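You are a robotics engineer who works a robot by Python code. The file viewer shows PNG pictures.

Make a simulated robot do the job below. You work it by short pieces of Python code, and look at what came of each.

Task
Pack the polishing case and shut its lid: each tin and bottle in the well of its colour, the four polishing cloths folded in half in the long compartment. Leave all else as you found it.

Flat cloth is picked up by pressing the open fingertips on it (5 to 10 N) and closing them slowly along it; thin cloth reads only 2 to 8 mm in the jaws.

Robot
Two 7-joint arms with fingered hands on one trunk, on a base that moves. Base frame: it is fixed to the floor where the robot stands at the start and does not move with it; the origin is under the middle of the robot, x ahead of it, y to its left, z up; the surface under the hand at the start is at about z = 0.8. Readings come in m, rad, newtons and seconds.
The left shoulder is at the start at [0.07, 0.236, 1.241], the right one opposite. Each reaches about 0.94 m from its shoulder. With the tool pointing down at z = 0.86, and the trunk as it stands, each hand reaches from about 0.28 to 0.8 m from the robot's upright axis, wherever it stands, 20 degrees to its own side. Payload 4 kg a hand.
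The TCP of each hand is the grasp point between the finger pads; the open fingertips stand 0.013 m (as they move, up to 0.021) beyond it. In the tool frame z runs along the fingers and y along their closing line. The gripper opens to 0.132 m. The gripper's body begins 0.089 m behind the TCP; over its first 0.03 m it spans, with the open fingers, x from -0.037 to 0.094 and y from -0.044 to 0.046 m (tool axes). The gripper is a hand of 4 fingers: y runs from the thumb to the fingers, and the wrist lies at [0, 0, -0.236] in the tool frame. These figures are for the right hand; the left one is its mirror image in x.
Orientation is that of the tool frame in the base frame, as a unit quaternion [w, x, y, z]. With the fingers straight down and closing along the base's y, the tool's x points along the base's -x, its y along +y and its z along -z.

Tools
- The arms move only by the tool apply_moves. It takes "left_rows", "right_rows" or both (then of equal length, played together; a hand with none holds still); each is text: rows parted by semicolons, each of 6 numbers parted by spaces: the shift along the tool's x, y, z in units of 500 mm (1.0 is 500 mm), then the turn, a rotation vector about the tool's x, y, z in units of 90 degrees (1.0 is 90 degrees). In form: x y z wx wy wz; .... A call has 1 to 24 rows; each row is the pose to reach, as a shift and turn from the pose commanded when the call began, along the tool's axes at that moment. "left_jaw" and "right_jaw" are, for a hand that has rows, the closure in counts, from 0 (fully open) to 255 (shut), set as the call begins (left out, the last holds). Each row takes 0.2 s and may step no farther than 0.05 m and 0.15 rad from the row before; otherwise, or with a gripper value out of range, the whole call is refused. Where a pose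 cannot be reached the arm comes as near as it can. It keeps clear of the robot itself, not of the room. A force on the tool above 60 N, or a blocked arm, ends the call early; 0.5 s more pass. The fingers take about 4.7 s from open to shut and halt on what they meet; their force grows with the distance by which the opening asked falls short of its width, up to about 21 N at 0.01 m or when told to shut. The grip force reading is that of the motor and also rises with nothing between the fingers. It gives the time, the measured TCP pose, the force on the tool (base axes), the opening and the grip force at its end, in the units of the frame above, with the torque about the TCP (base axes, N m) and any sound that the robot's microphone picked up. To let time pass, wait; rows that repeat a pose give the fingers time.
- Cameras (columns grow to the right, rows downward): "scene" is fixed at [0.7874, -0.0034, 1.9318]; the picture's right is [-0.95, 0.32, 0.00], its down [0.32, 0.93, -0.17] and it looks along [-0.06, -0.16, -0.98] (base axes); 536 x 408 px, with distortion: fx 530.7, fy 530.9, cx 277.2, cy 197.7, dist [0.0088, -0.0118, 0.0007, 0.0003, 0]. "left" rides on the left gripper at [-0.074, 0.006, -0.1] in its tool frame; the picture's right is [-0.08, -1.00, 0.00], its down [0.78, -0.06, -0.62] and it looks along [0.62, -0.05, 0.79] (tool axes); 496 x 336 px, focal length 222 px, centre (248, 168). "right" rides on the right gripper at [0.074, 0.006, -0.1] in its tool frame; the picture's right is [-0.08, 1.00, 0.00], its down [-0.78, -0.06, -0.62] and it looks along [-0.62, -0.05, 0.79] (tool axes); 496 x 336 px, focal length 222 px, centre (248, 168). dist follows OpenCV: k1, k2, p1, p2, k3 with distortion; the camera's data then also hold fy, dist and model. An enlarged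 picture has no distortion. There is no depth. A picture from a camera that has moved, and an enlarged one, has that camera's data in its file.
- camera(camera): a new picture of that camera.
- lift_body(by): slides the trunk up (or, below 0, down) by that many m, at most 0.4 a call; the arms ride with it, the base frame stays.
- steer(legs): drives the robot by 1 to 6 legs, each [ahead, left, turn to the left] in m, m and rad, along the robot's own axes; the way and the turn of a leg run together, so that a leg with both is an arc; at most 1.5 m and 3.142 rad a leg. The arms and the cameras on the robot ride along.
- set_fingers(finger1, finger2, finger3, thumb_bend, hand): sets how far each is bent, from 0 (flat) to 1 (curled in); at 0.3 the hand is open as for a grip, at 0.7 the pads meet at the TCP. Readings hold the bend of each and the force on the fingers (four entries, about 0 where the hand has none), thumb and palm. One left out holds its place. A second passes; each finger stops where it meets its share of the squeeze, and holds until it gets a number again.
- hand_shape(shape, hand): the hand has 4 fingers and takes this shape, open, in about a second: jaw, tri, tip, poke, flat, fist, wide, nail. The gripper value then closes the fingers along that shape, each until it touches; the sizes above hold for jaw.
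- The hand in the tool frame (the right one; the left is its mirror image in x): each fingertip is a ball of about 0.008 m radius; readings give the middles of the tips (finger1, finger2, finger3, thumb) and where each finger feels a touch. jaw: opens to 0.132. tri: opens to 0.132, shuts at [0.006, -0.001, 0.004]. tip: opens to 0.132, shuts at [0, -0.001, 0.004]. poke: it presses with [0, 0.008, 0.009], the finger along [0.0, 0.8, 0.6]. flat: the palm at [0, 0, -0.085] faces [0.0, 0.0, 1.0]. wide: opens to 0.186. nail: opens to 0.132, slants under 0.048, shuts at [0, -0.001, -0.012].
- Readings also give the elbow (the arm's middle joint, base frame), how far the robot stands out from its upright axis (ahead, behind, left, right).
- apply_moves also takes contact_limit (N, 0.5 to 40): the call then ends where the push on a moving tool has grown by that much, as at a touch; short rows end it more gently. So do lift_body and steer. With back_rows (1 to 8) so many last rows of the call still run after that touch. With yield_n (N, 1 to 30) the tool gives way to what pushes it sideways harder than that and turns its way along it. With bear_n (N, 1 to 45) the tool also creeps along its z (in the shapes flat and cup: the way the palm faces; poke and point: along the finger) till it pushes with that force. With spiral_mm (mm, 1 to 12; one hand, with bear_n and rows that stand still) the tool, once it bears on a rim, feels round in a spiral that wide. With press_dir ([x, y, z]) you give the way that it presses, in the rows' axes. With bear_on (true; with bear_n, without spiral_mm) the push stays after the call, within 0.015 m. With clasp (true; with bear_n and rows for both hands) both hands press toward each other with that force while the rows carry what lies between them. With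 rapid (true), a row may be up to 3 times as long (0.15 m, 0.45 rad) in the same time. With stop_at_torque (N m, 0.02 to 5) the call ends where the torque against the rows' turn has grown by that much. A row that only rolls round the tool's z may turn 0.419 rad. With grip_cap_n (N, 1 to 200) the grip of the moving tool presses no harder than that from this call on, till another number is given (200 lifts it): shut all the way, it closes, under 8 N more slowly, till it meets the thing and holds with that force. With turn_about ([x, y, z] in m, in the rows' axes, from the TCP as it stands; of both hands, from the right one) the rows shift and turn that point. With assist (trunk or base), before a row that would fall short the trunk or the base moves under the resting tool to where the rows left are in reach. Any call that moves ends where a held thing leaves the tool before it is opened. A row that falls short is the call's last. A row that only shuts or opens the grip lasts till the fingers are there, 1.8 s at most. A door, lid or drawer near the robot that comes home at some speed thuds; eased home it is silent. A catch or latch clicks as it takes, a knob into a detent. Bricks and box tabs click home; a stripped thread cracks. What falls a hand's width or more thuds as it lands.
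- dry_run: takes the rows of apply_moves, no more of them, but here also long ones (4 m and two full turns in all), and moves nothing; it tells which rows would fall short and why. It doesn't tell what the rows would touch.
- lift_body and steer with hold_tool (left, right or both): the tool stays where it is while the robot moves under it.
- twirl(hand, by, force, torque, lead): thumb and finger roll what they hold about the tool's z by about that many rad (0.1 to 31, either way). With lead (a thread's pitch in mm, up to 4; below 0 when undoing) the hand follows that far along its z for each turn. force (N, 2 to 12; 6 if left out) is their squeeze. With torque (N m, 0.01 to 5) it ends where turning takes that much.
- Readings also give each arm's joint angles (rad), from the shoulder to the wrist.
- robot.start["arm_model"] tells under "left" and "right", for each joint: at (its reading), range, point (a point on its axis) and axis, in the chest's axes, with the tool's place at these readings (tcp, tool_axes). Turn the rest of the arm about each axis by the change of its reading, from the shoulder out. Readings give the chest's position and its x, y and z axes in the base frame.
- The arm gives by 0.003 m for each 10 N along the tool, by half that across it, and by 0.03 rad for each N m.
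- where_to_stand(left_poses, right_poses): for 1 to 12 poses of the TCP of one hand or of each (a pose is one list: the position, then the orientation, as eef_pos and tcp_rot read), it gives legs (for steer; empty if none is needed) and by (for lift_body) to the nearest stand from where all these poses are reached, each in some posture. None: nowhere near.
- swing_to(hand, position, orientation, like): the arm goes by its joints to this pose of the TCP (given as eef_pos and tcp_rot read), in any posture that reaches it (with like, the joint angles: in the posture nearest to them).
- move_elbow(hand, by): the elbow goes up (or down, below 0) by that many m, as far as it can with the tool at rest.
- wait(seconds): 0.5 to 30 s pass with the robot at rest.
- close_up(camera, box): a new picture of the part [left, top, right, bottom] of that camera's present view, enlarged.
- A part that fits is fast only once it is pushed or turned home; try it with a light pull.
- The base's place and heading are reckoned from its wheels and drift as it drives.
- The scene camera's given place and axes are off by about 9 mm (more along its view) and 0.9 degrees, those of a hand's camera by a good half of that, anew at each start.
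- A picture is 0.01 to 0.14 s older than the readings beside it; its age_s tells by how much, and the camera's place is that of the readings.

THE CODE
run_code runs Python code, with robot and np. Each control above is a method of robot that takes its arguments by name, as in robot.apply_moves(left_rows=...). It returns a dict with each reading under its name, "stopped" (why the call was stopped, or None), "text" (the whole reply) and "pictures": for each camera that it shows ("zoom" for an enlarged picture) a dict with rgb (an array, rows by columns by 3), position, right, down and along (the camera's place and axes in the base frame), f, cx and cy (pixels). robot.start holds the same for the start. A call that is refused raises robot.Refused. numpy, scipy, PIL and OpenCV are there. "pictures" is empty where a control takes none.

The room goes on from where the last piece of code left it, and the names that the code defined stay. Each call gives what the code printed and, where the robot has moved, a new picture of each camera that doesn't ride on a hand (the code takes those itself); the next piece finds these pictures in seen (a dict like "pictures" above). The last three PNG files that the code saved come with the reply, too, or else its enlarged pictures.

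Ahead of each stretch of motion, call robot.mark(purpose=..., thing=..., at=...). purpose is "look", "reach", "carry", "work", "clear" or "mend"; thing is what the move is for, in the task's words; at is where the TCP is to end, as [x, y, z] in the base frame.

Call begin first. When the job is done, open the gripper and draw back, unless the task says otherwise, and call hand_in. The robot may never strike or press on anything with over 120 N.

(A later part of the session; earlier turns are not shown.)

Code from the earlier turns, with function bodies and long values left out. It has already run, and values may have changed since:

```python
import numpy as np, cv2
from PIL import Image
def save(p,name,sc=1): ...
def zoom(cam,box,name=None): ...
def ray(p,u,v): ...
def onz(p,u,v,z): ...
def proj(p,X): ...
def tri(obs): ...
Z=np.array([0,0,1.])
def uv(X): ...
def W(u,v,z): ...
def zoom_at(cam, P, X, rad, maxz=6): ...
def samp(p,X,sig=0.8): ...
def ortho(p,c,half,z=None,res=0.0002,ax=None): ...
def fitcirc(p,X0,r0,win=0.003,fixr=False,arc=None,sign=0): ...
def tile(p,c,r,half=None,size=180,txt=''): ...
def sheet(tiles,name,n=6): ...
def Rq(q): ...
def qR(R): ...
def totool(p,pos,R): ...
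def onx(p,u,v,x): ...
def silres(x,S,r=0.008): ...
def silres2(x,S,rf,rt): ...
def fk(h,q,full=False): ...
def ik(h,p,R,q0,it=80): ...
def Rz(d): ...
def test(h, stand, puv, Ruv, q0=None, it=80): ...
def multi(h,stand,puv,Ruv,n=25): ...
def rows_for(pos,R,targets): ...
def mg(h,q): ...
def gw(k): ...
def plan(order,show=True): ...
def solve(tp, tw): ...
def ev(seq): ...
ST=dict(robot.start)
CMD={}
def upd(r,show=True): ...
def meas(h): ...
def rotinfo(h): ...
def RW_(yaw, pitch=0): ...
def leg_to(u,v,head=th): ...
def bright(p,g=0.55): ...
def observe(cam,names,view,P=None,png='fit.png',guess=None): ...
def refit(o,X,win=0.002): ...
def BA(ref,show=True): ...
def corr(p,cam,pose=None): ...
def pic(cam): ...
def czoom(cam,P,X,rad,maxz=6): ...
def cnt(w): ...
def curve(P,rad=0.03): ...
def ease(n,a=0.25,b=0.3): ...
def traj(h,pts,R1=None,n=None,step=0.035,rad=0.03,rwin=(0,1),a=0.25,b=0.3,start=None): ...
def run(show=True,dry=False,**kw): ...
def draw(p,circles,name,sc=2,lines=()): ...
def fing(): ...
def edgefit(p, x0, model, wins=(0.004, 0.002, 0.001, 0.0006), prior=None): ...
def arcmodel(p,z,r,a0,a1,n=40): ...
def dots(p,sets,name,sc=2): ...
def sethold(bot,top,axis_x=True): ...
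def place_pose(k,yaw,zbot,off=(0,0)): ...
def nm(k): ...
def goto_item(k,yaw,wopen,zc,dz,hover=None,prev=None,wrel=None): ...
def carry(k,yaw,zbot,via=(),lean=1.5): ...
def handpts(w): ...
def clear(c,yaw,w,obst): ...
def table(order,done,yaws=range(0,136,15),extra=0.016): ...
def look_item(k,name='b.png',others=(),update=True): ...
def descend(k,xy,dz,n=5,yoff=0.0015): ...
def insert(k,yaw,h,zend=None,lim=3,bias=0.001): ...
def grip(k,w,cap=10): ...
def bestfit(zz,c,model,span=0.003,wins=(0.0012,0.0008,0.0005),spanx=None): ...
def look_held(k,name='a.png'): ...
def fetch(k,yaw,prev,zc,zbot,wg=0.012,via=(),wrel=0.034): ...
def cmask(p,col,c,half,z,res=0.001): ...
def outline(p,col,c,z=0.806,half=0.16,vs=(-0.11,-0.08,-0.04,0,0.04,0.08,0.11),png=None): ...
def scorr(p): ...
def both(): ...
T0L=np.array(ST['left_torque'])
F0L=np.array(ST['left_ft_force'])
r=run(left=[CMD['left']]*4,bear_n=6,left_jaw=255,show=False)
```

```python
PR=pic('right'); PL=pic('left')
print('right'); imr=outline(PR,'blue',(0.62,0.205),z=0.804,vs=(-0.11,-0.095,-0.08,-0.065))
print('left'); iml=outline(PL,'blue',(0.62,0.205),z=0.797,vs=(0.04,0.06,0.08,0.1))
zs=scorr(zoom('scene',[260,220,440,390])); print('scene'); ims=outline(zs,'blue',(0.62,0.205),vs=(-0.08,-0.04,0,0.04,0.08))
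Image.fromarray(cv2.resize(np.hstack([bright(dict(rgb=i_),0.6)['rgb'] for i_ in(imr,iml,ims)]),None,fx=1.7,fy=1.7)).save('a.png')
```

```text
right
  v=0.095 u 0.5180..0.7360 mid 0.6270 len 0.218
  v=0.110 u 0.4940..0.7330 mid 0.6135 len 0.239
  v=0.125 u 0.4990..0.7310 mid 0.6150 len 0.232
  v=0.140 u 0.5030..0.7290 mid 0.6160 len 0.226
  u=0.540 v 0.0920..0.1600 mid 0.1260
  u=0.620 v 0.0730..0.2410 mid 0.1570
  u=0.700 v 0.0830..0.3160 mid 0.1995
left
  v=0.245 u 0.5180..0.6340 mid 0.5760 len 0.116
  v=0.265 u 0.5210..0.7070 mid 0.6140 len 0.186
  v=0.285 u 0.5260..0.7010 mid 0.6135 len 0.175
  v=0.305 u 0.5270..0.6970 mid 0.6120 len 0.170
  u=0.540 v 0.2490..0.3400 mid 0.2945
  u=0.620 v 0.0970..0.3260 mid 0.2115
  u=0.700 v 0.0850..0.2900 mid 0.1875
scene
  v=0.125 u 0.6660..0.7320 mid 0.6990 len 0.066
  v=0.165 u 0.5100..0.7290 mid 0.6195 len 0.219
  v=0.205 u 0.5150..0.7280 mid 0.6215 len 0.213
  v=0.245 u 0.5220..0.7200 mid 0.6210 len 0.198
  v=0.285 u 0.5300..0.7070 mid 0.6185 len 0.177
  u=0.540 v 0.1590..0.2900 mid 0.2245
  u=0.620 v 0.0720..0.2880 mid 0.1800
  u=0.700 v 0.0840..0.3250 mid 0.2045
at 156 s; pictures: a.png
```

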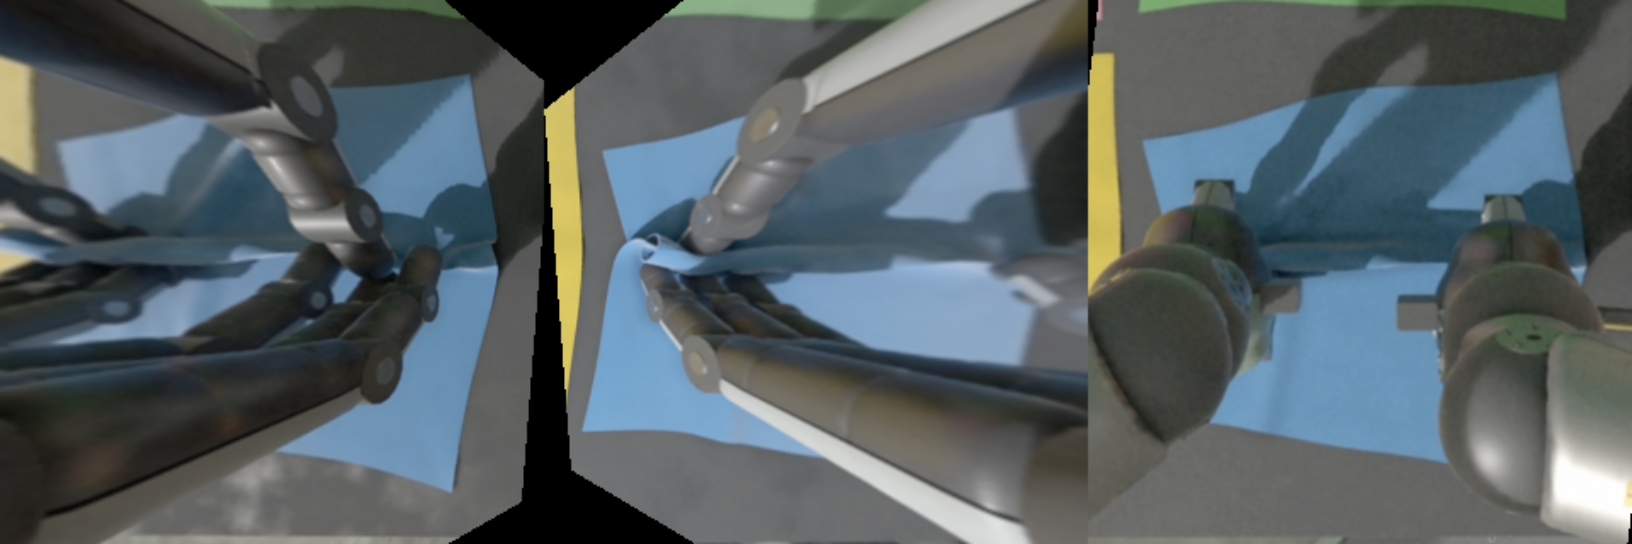

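```python
CMD['left']=meas('left'); c0=uv(CMD['left'][0])
robot.mark(purpose='mend',thing='blue polishing cloth',at=list(W(c0[0]+0.012,c0[1],0.813)))
t1=traj('left',[(c0[0],c0[1],c0[2]-0.001)],RW_(90,-5),n=2)
r=run(left=t1+[t1[-1]]*2,bear_n=5,show=False); both(); print(r['stopped'])
c0=uv(CMD['left'][0])
r=run(left=traj('left',[(c0[0]+0.010,c0[1],c0[2]+0.002)],n=10,a=0,b=0),bear_n=5,left_jaw=cnt(0.055),show=False); both(); print(r['stopped'],r['left_fingertips'])
PL=pic('left'); PR=pic('right'); save(bright(PL,0.8),'b.png',2); save(bright(PR,0.6),'a.png',2)
print('left'); iml=outline(PL,'blue',(0.62,0.205),z=0.797,vs=(0.06,0.08,0.1))
print('right'); imr=outline(PR,'blue',(0.62,0.205),z=0.804,vs=(-0.095,-0.08,-0.065))
```

```text
left [0.6201 0.2821 0.8125] F [3.2, 0.3, 4.0] w 0.0 g 21.1 ff [0.0, 0.1, 0.1, 0.1, 0.0, 0.0]
   right [0.6183 0.1232 0.836 ] F [-0.7, 0.0, 0.2] w 0.0 g 3.1 ff [0.0, 0.0, 0.0, 0.1, 0.0, 0.0]
None
   left [0.6278 0.2826 0.8141] F [-3.3, 1.1, 5.6] w 0.0516 g 0.1 ff [0.0, 0.0, 0.1, 0.1, 5.8, 0.0]
   right [0.6179 0.1231 0.8363] F [-0.6, 0.0, 0.2] w 0.0 g 3.0 ff [0.1, 0.0, 0.0, 0.1, 0.0, 0.1]
None [[-0.0234, 0.0353, 0.0057], [0.0001, 0.0342, 0.0057], [0.0226, 0.0349, 0.0052], [-0.0005, -0.0352, 0.0045]]
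left
  v=0.265 u 0.5600..0.7140 mid 0.6370 len 0.154
  v=0.285 u 0.5290..0.7100 mid 0.6195 len 0.181
  v=0.305 u 0.5340..0.7060 mid 0.6200 len 0.172
  u=0.540 v 0.0460..0.3430 mid 0.1945
  u=0.620 v 0.0790..0.3230 mid 0.2010
  u=0.700 v 0.0860..0.3330 mid 0.2095
right
  v=0.110 u 0.4960..0.7330 mid 0.6145 len 0.237
  v=0.125 u 0.5010..0.7310 mid 0.6160 len 0.230
  v=0.140 u 0.5050..0.7290 mid 0.6170 len 0.224
  u=0.540 v 0.1000..0.1370 mid 0.1185
  u=0.620 v 0.0810..0.3250 mid 0.2030
  u=0.700 v 0.0860..0.3270 mid 0.2065
at 159 s; pictures: scene, b.png, a.png
```

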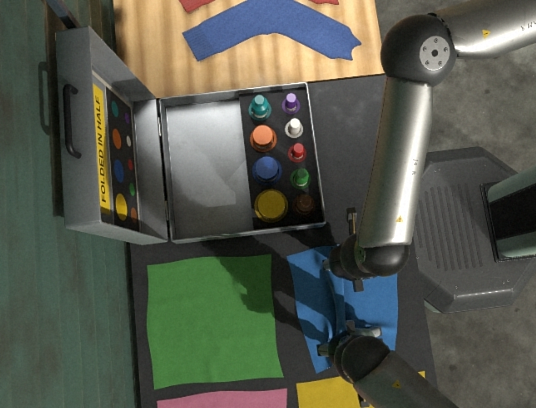

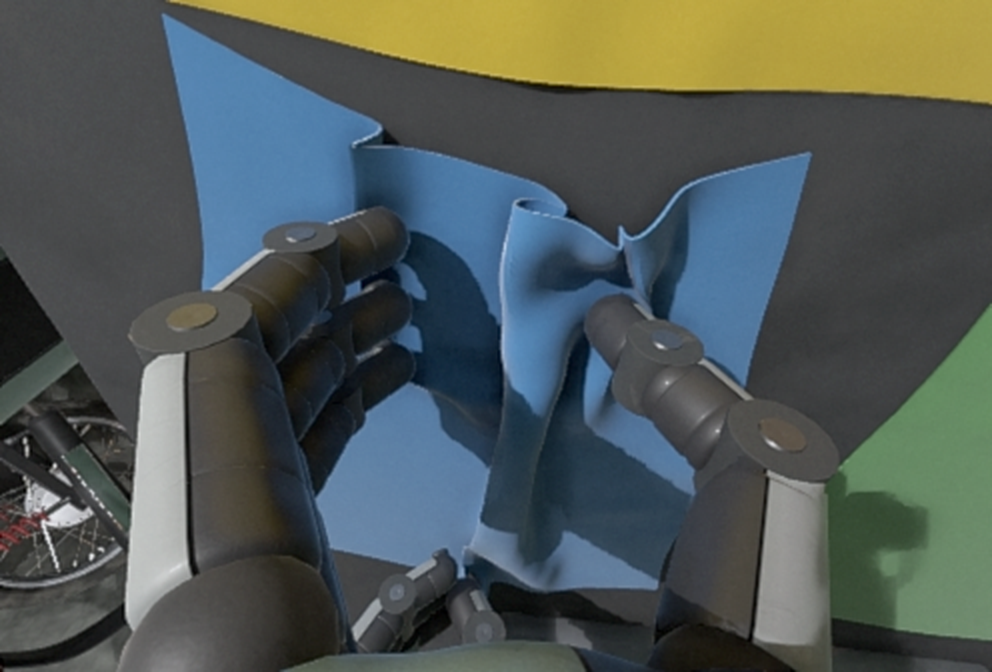

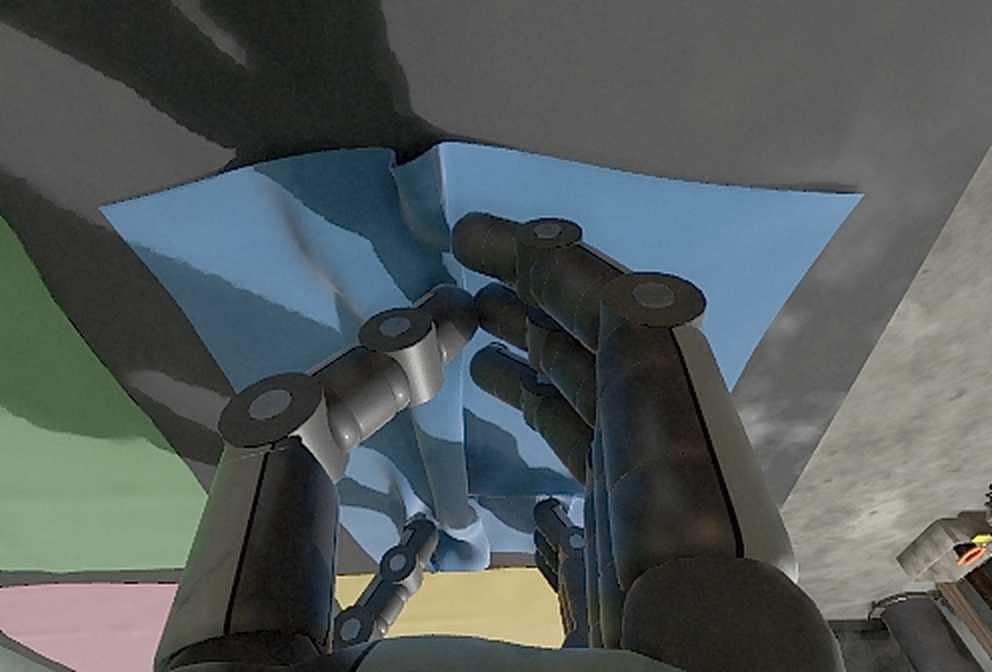

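```python
CMD['left']=meas('left'); CMD['right']=meas('right'); cl=uv(CMD['left'][0]); cr=uv(CMD['right'][0])
robot.mark(purpose='mend',thing='blue polishing cloth',at=list(W(0.70,0.123,0.825)))
tl_=traj('left',[(cl[0],cl[1],0.85),(0.698-0.049,0.285,0.85),(0.698-0.049,0.285,0.821)],RW_(90,-9),n=14,rad=0.012,rwin=(0.3,0.7),b=0.4)
tr=traj('right',[(cr[0],cr[1],0.85),(0.719-0.049,0.123,0.85),(0.719-0.049,0.123,0.828)],RW_(90,-9),n=14,rad=0.012,rwin=(0.1,0.7),b=0.3)
r=run(left=tl_,right=tr,left_jaw=cnt(0.08),right_jaw=cnt(0.08),show=False); both()
r=run(left=[CMD['left']]*3,right=[CMD['right']]*3,bear_n=4,show=False); both()
cl=uv(CMD['left'][0]); cr=uv(CMD['right'][0])
r=run(left=traj('left',[cl+[0.058,0,0]],n=10),right=traj('right',[cr+[0.030,0,0]],n=10),bear_n=4,show=False); both(); print(r['stopped'])
PL=pic('left'); PR=pic('right'); save(bright(PL,0.8),'b.png',2); save(bright(PR,0.6),'a.png',2)
```

```text
left [0.6501 0.2848 0.8196] F [0.2, 0.4, -0.5] w 0.0811 g 0.1 ff [0.2, 0.0, 0.0, 0.0, 0.0, 0.0]
   right [0.6709 0.123  0.8275] F [-0.8, 0.0, 0.4] w 0.0792 g 0.1 ff [0.0, 0.1, 0.1, 0.0, 0.1, 0.0]
   left [0.6502 0.2848 0.8183] F [0.2, 0.5, 4.2] w 0.0808 g 0.0 ff [0.1, 0.1, 0.0, 0.0, 0.0, 0.0]
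   right [0.6707 0.1239 0.8257] F [-0.8, 0.1, 4.5] w 0.0792 g 0.0 ff [0.0, 0.0, 0.0, 0.1, 0.0, 0.0]
   left [0.7009 0.2849 0.8178] F [-5.5, 1.5, 8.9] w 0.081 g 0.0 ff [0.1, 0.0, 0.1, 0.1, 0.2, 0.1]
   right [0.6931 0.1227 0.8253] F [-3.4, 0.7, 4.3] w 0.0811 g 0.0 ff [0.1, 0.0, 0.0, 0.1, 0.0, 0.1]
None
at 166 s; pictures: scene, b.png, a.png
```

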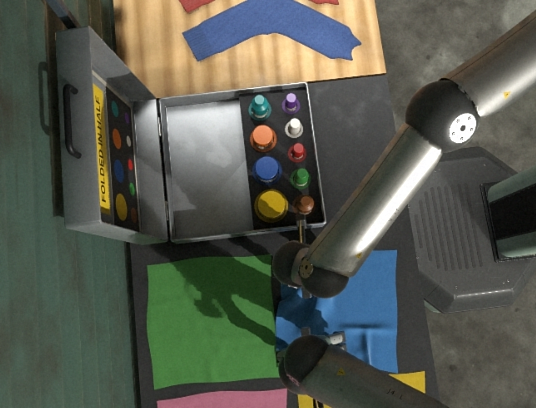

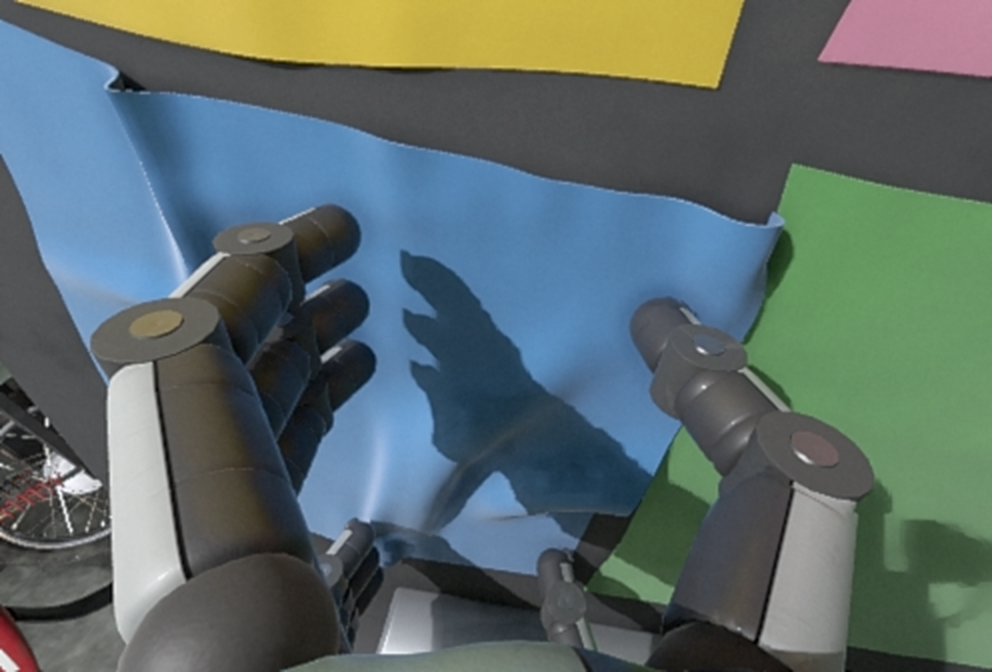

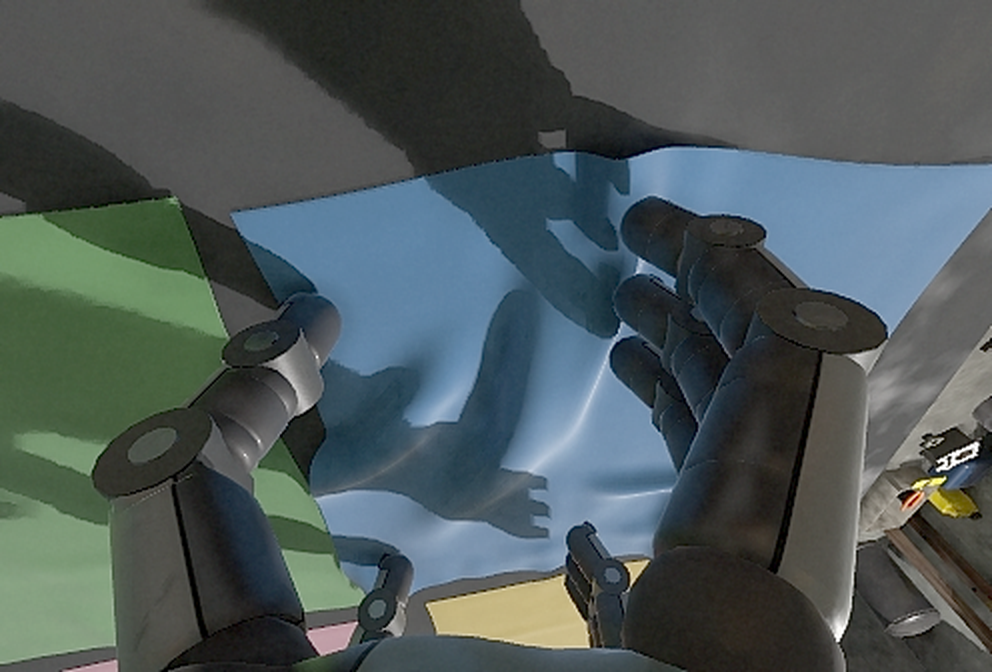

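```python
CMD['left']=meas('left'); CMD['right']=meas('right'); cl=uv(CMD['left'][0]); cr=uv(CMD['right'][0])
robot.mark(purpose='mend',thing='blue polishing cloth',at=list(W(0.635,0.123,0.86)))
tl_=traj('left',[(cl[0]-0.004,cl[1],0.853),(0.64,0.283,0.853)],RW_(90,-1.5),n=7,rad=0.02,rwin=(0.3,1))
tr=traj('right',[(cr[0]-0.002,cr[1],0.86),(0.63,0.123,0.86)],RW_(90,-1.5),n=7,rad=0.02,rwin=(0.3,1))
r=run(left=tl_,right=tr,left_jaw=cnt(0.056),right_jaw=cnt(0.056),show=False); both()
def survey(col,c,name='a.png',zl=0.797,zr=0.804,scene=True):
    PR=pic('right'); PL=pic('left'); ims=[]
    print('left'); ims.append(outline(PL,col,c,z=zl,vs=(0.06,0.08,0.1,0.11)))
    print('right'); ims.append(outline(PR,col,c,z=zr,vs=(-0.11,-0.10,-0.08,-0.06)))
    if scene:
        S_=robot.camera(camera='scene')['pictures']['scene']; p=zoom_at('scene',S_,W(c[0],c[1],0.8),0.19)
        if p is not None: print('scene'); ims.append(outline(scorr(p),col,c,vs=(-0.08,-0.04,0,0.04,0.08)))
    Image.fromarray(cv2.resize(np.hstack([bright(dict(rgb=i_),0.6)['rgb'] for i_ in ims]),None,fx=1.7,fy=1.7)).save(name)
    return PL,PR
PL,PR=survey('blue',(0.635,0.205)); save(bright(PL,0.8),'b.png',2); save(bright(PR,0.6),'c.png',2)
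```

```text
left [0.6415 0.2836 0.8506] F [0.2, 0.4, -0.2] w 0.056 g 0.1 ff [0.0, 0.0, 0.0, 0.0, 0.1, 0.0]
   right [0.6316 0.1234 0.8577] F [-0.9, 0.0, 0.2] w 0.0559 g 0.1 ff [0.0, 0.0, 0.0, 0.1, 0.0, 0.0]
left
  v=0.265 u 0.5220..0.7730 mid 0.6475 len 0.251
  v=0.285 u 0.5280..0.7760 mid 0.6520 len 0.248
  v=0.305 u 0.5320..0.7730 mid 0.6525 len 0.241
  v=0.315 u 0.5330..0.7720 mid 0.6525 len 0.239
  u=0.555 v 0.0990..0.3470 mid 0.2230
  u=0.635 v 0.0780..0.3320 mid 0.2050
  u=0.715 v 0.0870..0.3210 mid 0.2040
right
  v=0.095 u 0.5850..0.7570 mid 0.6710 len 0.172
  v=0.105 u 0.5130..0.7560 mid 0.6345 len 0.243
  v=0.125 u 0.5060..0.7560 mid 0.6310 len 0.250
  v=0.145 u 0.5110..0.7570 mid 0.6340 len 0.246
  u=0.555 v 0.1010..0.3460 mid 0.2235
  u=0.635 v 0.0860..0.3340 mid 0.2100
  u=0.715 v 0.0870..0.3270 mid 0.2070
scene
  v=0.125 u 0.6960..0.7570 mid 0.7265 len 0.061
  v=0.165 u 0.5160..0.7620 mid 0.6390 len 0.246
  v=0.205 u 0.5200..0.7730 mid 0.6465 len 0.253
  v=0.245 u 0.5240..0.7780 mid 0.6510 len 0.254
  v=0.285 u 0.5320..0.7810 mid 0.6565 len 0.249
  u=0.555 v 0.1640..0.2930 mid 0.2285
  u=0.635 v 0.1500..0.2860 mid 0.2180
  u=0.715 v 0.0870..0.3250 mid 0.2060
at 167 s; pictures: scene, a.png, b.png, c.png
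```

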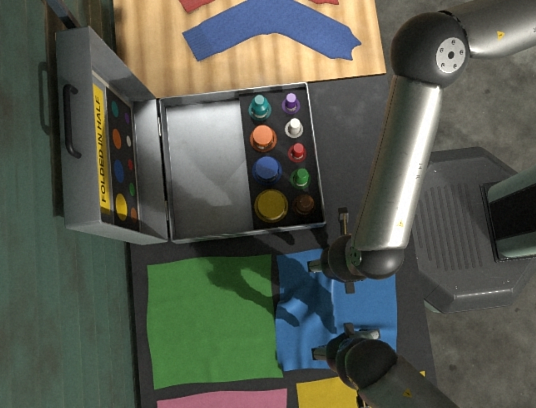

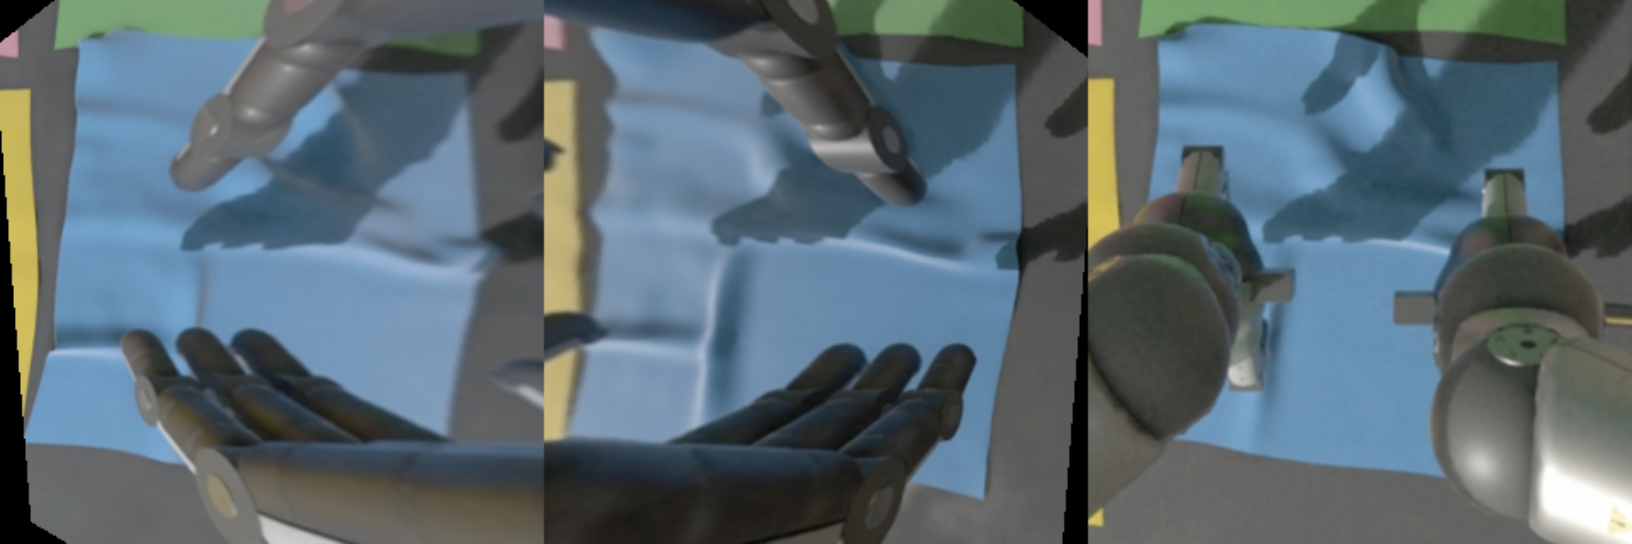

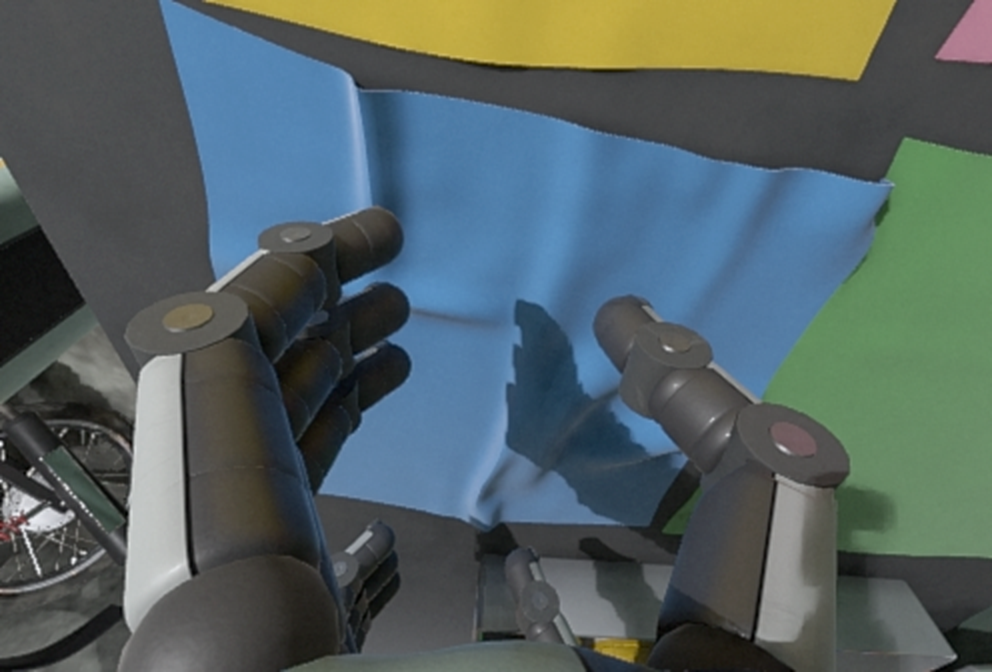

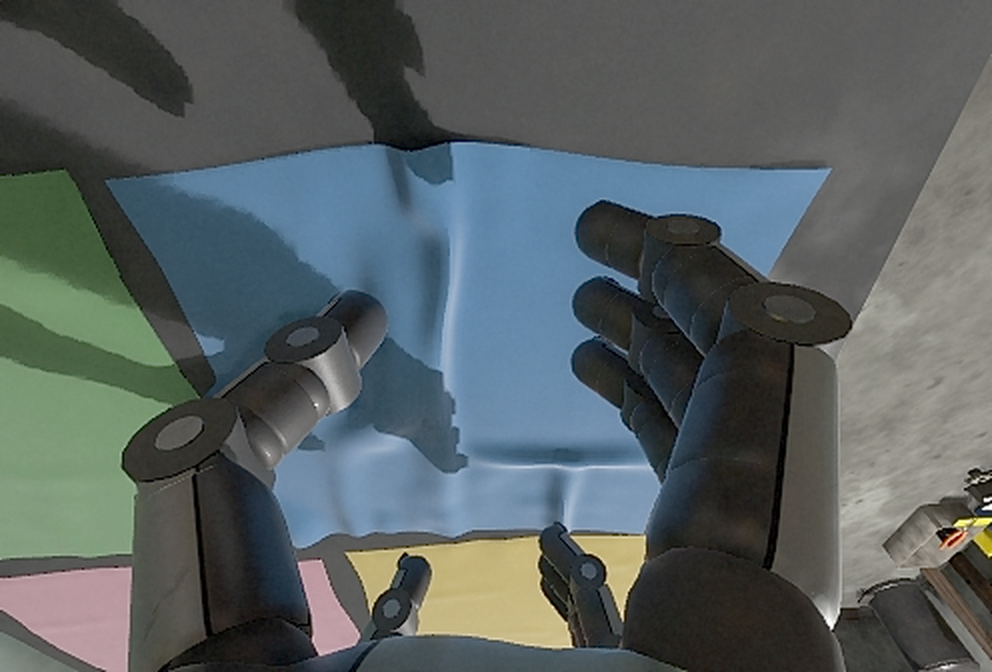

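```python
def press(ul,vl,ur,vr,thing,tilt=-2.5,zl=0.797,zr=0.804,n=5):
    robot.mark(purpose='reach',thing=thing,at=list(W(ur,vr,zr+0.015)))
    cl=uv(CMD['left'][0]); cr=uv(CMD['right'][0])
    r=run(left=traj('left',[(ul,vl,min(cl[2],zl+0.04)),(ul,vl,zl+0.0175)],RW_(90,tilt),n=n,rad=0.015),right=traj('right',[(ur,vr,min(cr[2],zr+0.04)),(ur,vr,zr+0.0175)],RW_(90,tilt),n=n,rad=0.015),show=False)
    robot.mark(purpose='work',thing=thing,at=list(W(ur-0.028,vr,zr+0.015)))
    r=run(left=[CMD['left']]*3,right=[CMD['right']]*3,bear_n=6,show=False); both()
def pinch(sh=0.028,n=10,cap=12):
    cl=uv(CMD['left'][0]); cr=uv(CMD['right'][0])
    a=traj('left',[cl-[sh,0,0]],n=n,a=0,b=0); b=traj('right',[cr-[sh,0,0]],n=n,a=0,b=0)
    r=run(left=a+[a[-1]]*3,right=b+[b[-1]]*3,bear_n=6,left_jaw=255,right_jaw=255,grip_cap_n=cap,show=False); both(); print(r['stopped'],r['clock'])
    print(r['left_fingertips'],r['right_fingertips'])
    PL=pic('left'); PR=pic('right'); save(bright(PL,0.8),'b.png',2); save(bright(PR,0.55),'c.png',2)
CMD['left']=meas('left'); CMD['right']=meas('right')
press(0.649,0.285,0.631,0.127,'blue polishing cloth')
pinch()
```

```text
left [0.6495 0.2848 0.8121] F [-0.2, 1.5, 6.9] w 0.0555 g 0.1 ff [0.0, 0.1, 0.1, 0.0, 0.0, 0.1]
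   right [0.6313 0.1272 0.8192] F [-1.2, -0.8, 7.5] w 0.0559 g 0.1 ff [0.0, 0.1, 0.1, 0.0, 0.0, 0.0]
   left [0.623  0.284  0.8114] F [3.2, -0.5, 4.8] w 0.0209 g 11.5 ff [0.0, 0.1, 0.0, 0.0, 0.1, 0.0]
   right [0.6027 0.1273 0.8192] F [1.4, -0.2, 4.6] w 0.0298 g 12.0 ff [0.0, 0.1, 0.1, 0.1, 0.0, 0.1]
None 172.9
[[-0.0229, -0.006, 0.0021], [-0.0001, -0.0027, 0.0025], [0.0233, -0.002, 0.002], [0.0002, -0.0357, 0.0038]] [[0.0238, 0.0003, 0.0061], [0.0008, -0.0006, 0.0053], [-0.0233, 0.0017, 0.0041], [-0.0003, -0.0467, 0.0042]]
at 173 s; pictures: scene, b.png, c.png
```

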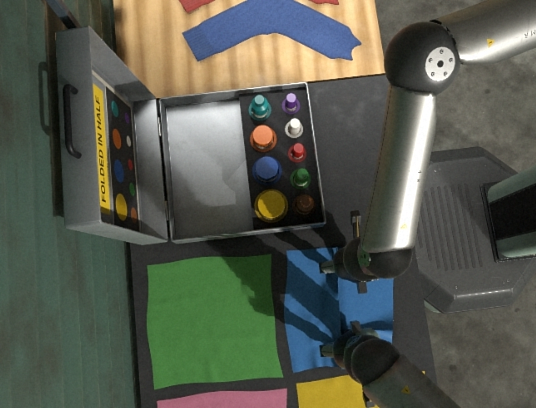

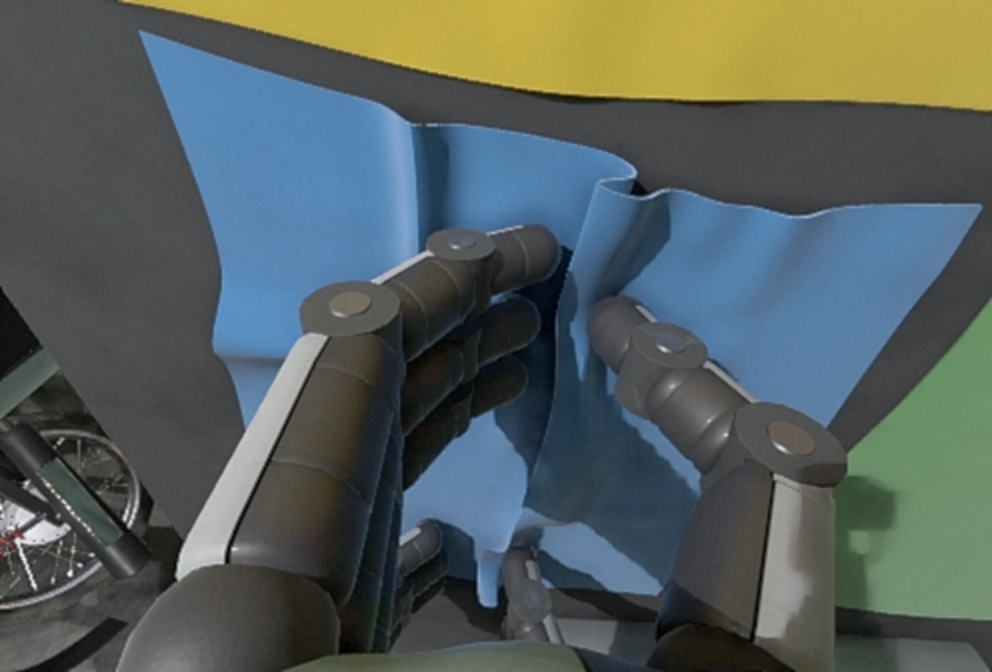

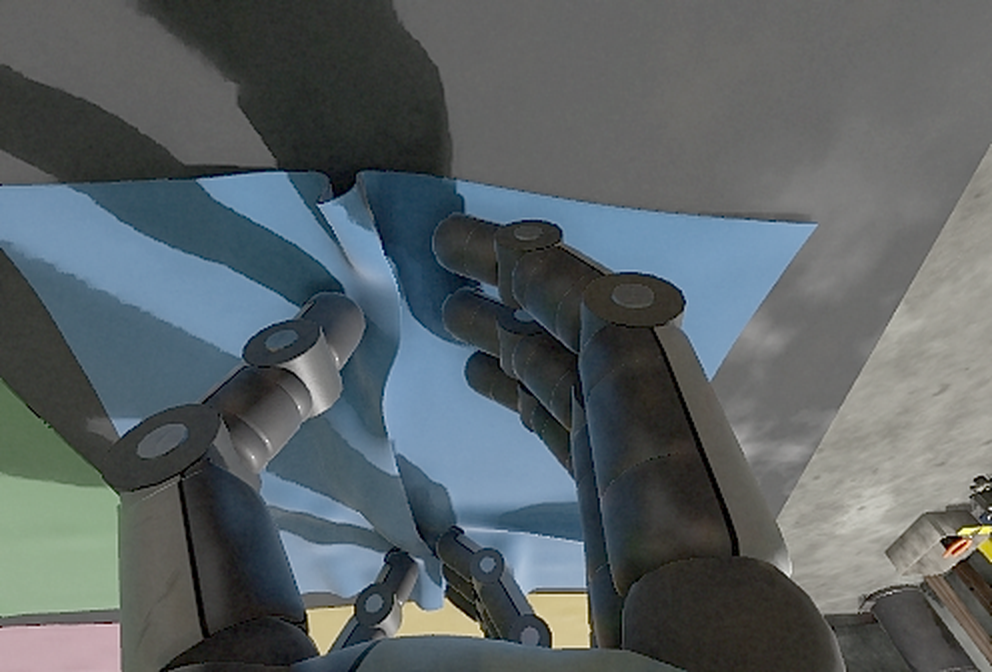

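```python
PL,PR=survey('blue',(0.635,0.205))
def tipsw():
    for h_ in('left','right'):
        p,R=meas(h_); t=np.array(ST[h_+'_fingertips']); print(h_,'finger2',uv(p+R@t[1]),'thumb',uv(p+R@t[3]))
tipsw()
save(bright(zoom('left',[230,70,380,220]),0.7),'b.png',2); save(bright(zoom('right',[130,70,280,220]),0.55),'c.png',2)
```

```text
left
  v=0.265 u 0.5280..0.7380 mid 0.6330 len 0.210
  v=0.285 u 0.5360..0.7380 mid 0.6370 len 0.202
  v=0.305 u 0.5390..0.7390 mid 0.6390 len 0.200
  v=0.315 u 0.5390..0.7380 mid 0.6385 len 0.199
  u=0.555 v 0.0980..0.3430 mid 0.2205
  u=0.635 v 0.1270..0.3290 mid 0.2280
  u=0.715 v 0.0840..0.3240 mid 0.2040
right
  v=0.095 u 0.5880..0.7210 mid 0.6545 len 0.133
  v=0.105 u 0.5500..0.7210 mid 0.6355 len 0.171
  v=0.125 u 0.5060..0.7240 mid 0.6150 len 0.218
  v=0.145 u 0.5130..0.7290 mid 0.6210 len 0.216
  u=0.555 v 0.1040..0.3650 mid 0.2345
  u=0.635 v 0.0860..0.2440 mid 0.1650
  u=0.715 v 0.0790..0.3240 mid 0.2015
scene
  v=0.125 u 0.6660..0.7250 mid 0.6955 len 0.059
  v=0.165 u 0.5200..0.7350 mid 0.6275 len 0.215
  v=0.205 u 0.5270..0.7440 mid 0.6355 len 0.217
  v=0.245 u 0.5340..0.7460 mid 0.6400 len 0.212
  v=0.285 u 0.5410..0.7450 mid 0.6430 len 0.204
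  u=0.555 v 0.1640..0.2900 mid 0.2270
  u=0.635 v 0.0870..0.2920 mid 0.1895
  u=0.715 v 0.0790..0.3260 mid 0.2025
left finger2 [0.6256 0.2841 0.8088] thumb [0.6585 0.2839 0.8063]
right finger2 [0.6031 0.1265 0.8139] thumb [0.6492 0.1276 0.8134]
at 175 s; pictures: a.png, b.png, c.png
```

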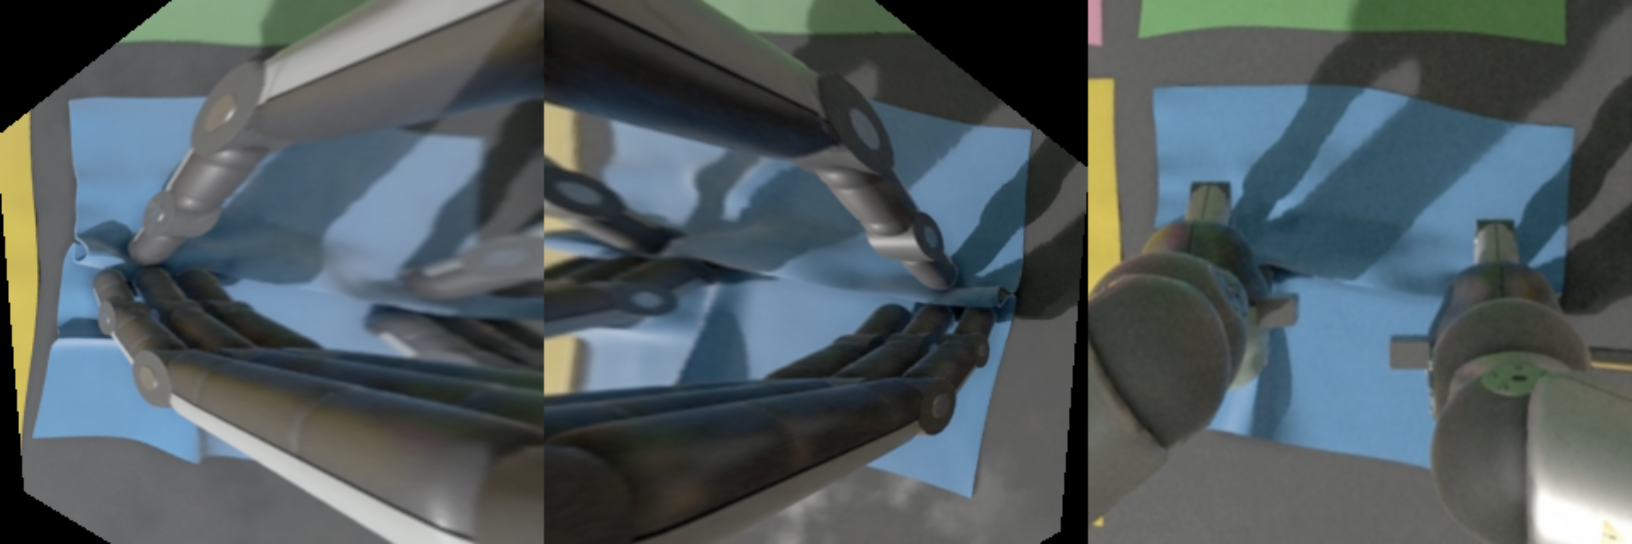

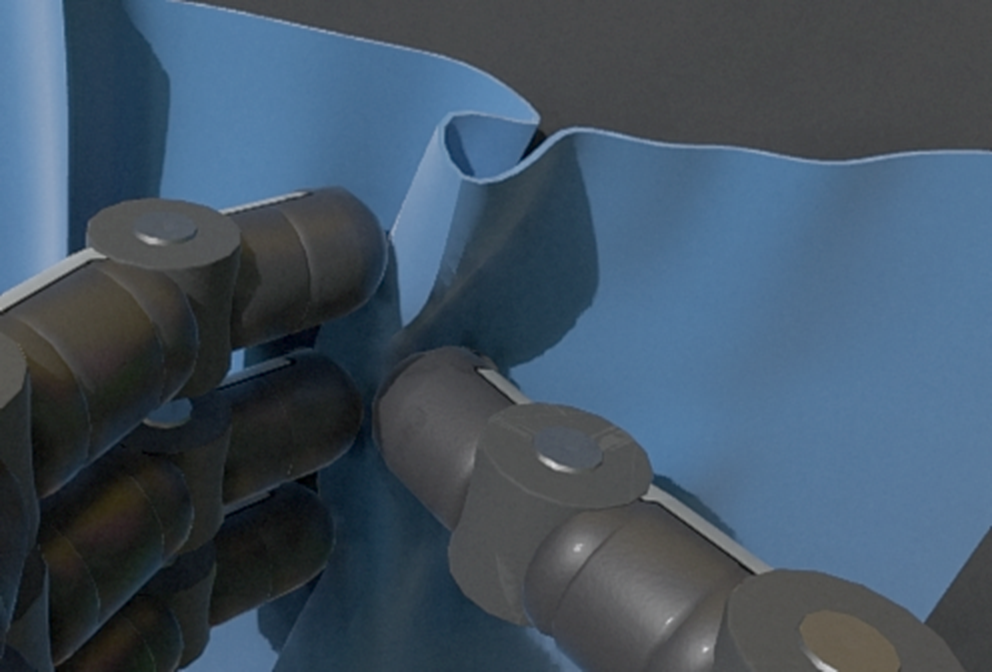

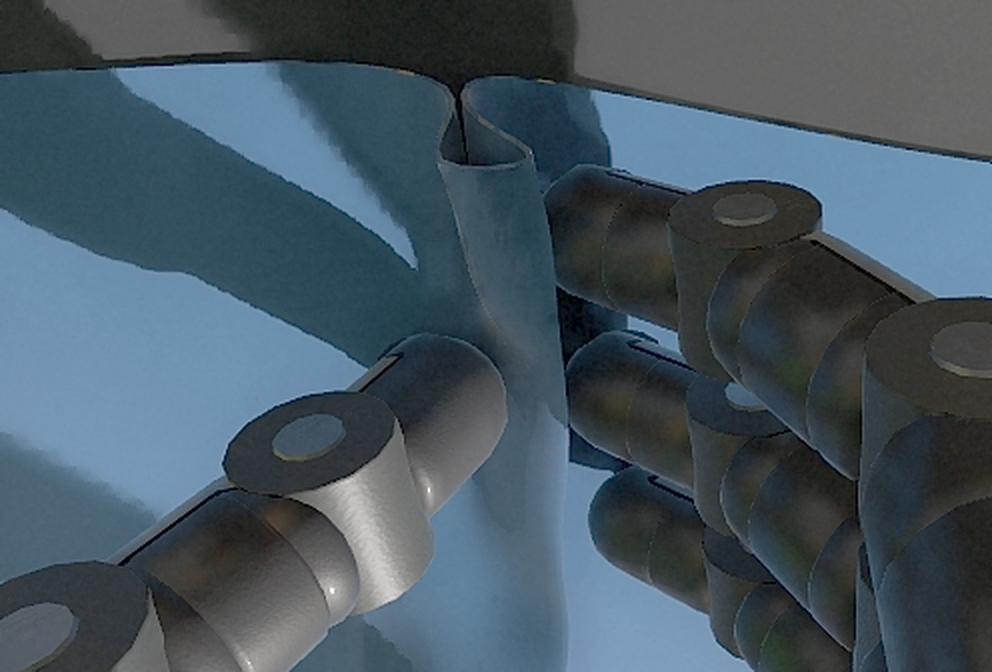

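```python
r=upd(robot.wait(seconds=0.5),False); both(); tipsw(); print(r['left_fingertips'],r['right_fingertips'])
PL=pic('left'); PR=pic('right')
zA_=czoom('right',PR,meas('left')[0]+0.007*Z,0.045); zB_=czoom('left',PL,meas('right')[0]-0.007*Z,0.045)
Image.fromarray(np.vstack([bright(zA_,0.5)['rgb'],bright(zB_,0.7)['rgb']])).resize((744,1008)).save('a.png')
save(bright(zoom('left',[230,90,350,200]),0.6),'b.png',2); save(bright(zoom('right',[150,90,270,200]),0.55),'c.png',2)
```

```text
left [0.6221 0.2847 0.8104] F [1.6, 0.1, 2.7] w 0.0116 g 12.2 ff [0.0, 0.1, 0.1, 0.1, 0.0, 0.1]
   right [0.6042 0.1272 0.8176] F [1.4, -0.4, 3.2] w 0.0097 g 11.9 ff [0.1, 0.1, 0.0, 0.1, 0.1, 0.1]
left finger2 [0.6283 0.2845 0.8081] thumb [0.6463 0.2846 0.8083]
right finger2 [0.6091 0.1274 0.8144] thumb [0.6269 0.1265 0.8159]
[[-0.0229, -0.006, 0.0021], [0.0002, -0.0063, 0.002], [0.0231, -0.0056, 0.0022], [0.0001, -0.0243, 0.0011]] [[0.023, -0.0055, 0.0029], [-0.0002, -0.0051, 0.003], [-0.0234, -0.0072, 0.0021], [0.0007, -0.0228, 0.0009]]
at 175 s; pictures: scene, a.png, b.png, c.png
```

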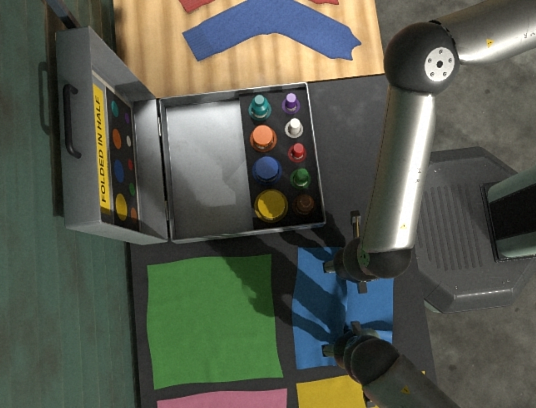

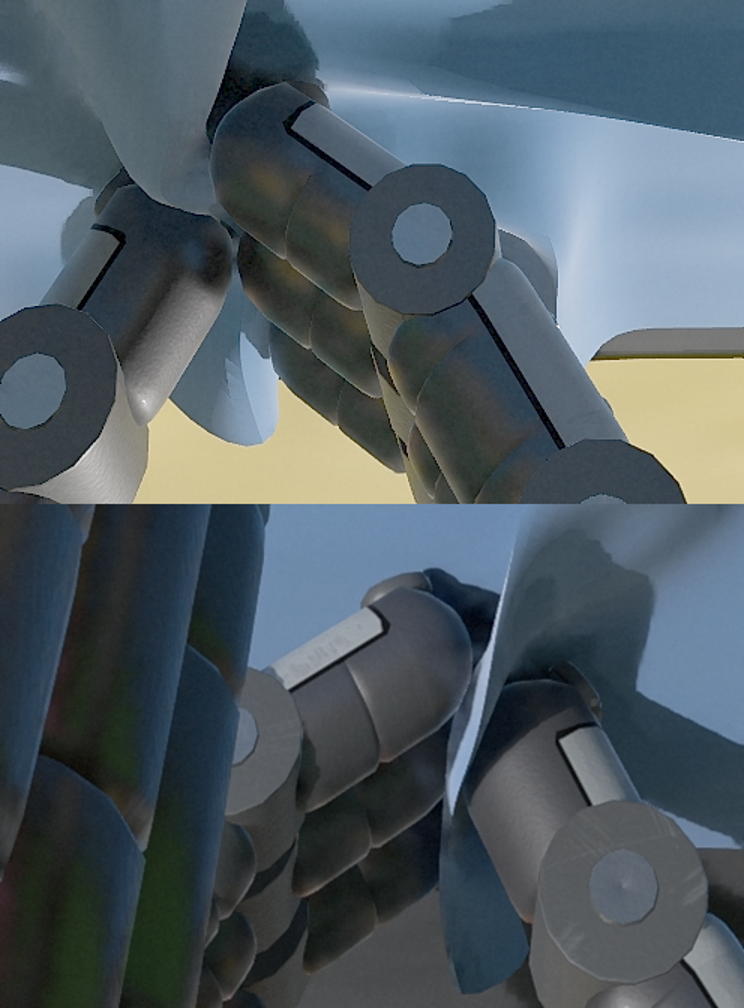

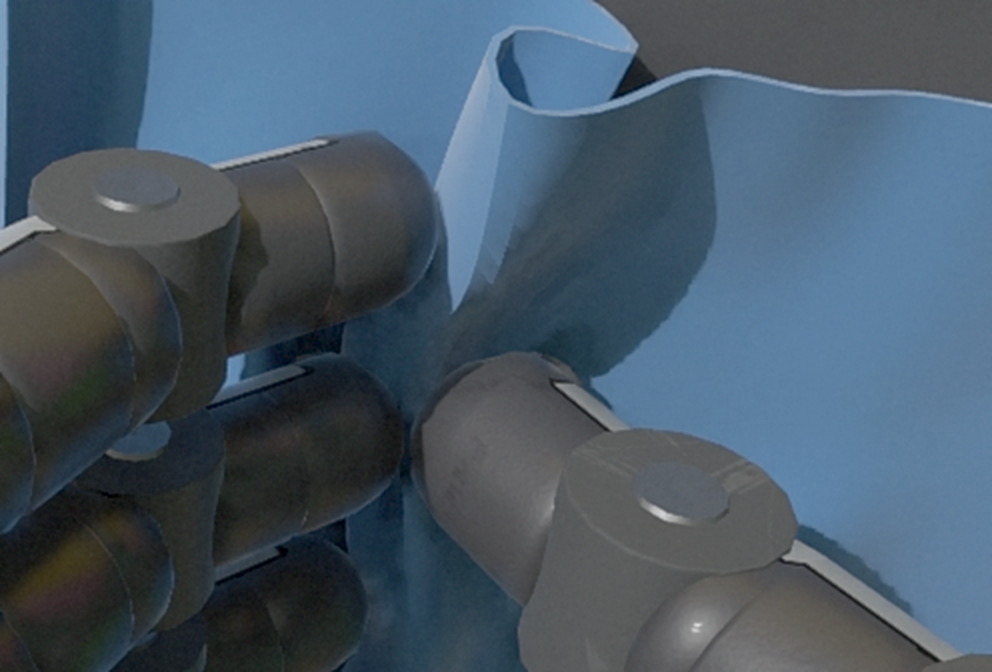

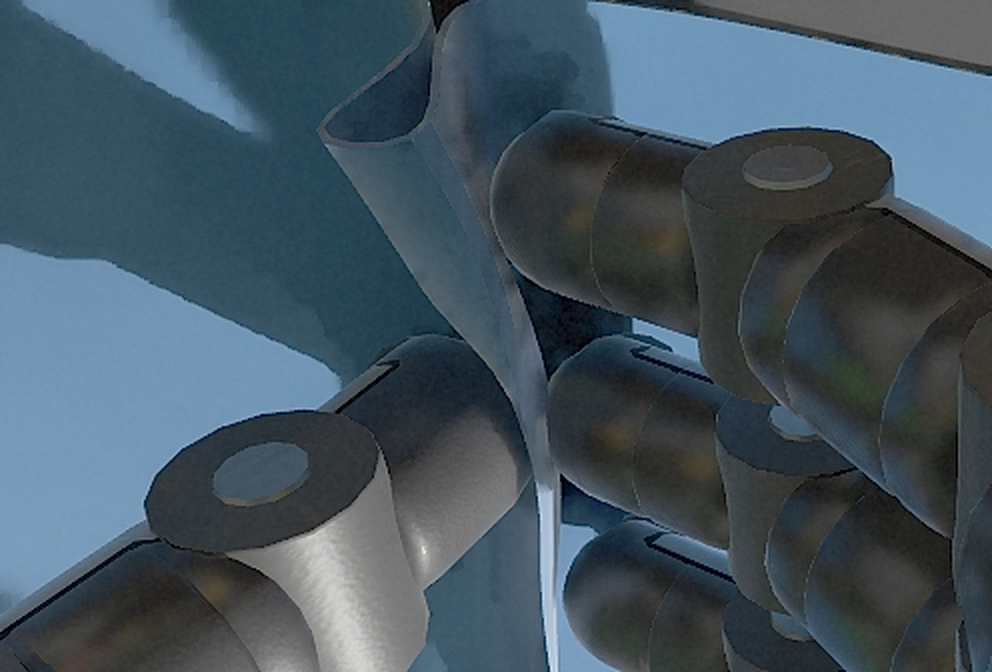

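```python
CMD['left']=meas('left'); CMD['right']=meas('right'); cl=uv(CMD['left'][0]); cr=uv(CMD['right'][0])
robot.mark(purpose='mend',thing='blue polishing cloth',at=list(W(0.637,0.285,0.835)))
t1=traj('left',[(cl[0],cl[1],0.826)],n=2,a=0,b=0); t2=traj('right',[(cr[0],cr[1],0.828)],n=2,a=0,b=0)
r=run(left=t1,right=t2,show=False); both(); print(r['stopped'])
save(bright(zoom('left',[200,70,380,220]),0.6),'b.png',2); save(bright(zoom('right',[140,70,320,220]),0.55),'c.png',2)
```

```text
left [0.6205 0.2846 0.8252] F [0.1, 0.2, -0.7] w 0.0104 g 12.2 ff [0.1, 0.0, 0.0, 0.0, 0.0, 0.0]
   right [0.6026 0.127  0.8264] F [-0.7, 0.1, 0.0] w 0.0081 g 11.7 ff [0.0, 0.0, 0.0, 0.1, 0.2, 0.0]
None
at 176 s; pictures: scene, b.png, c.png
```

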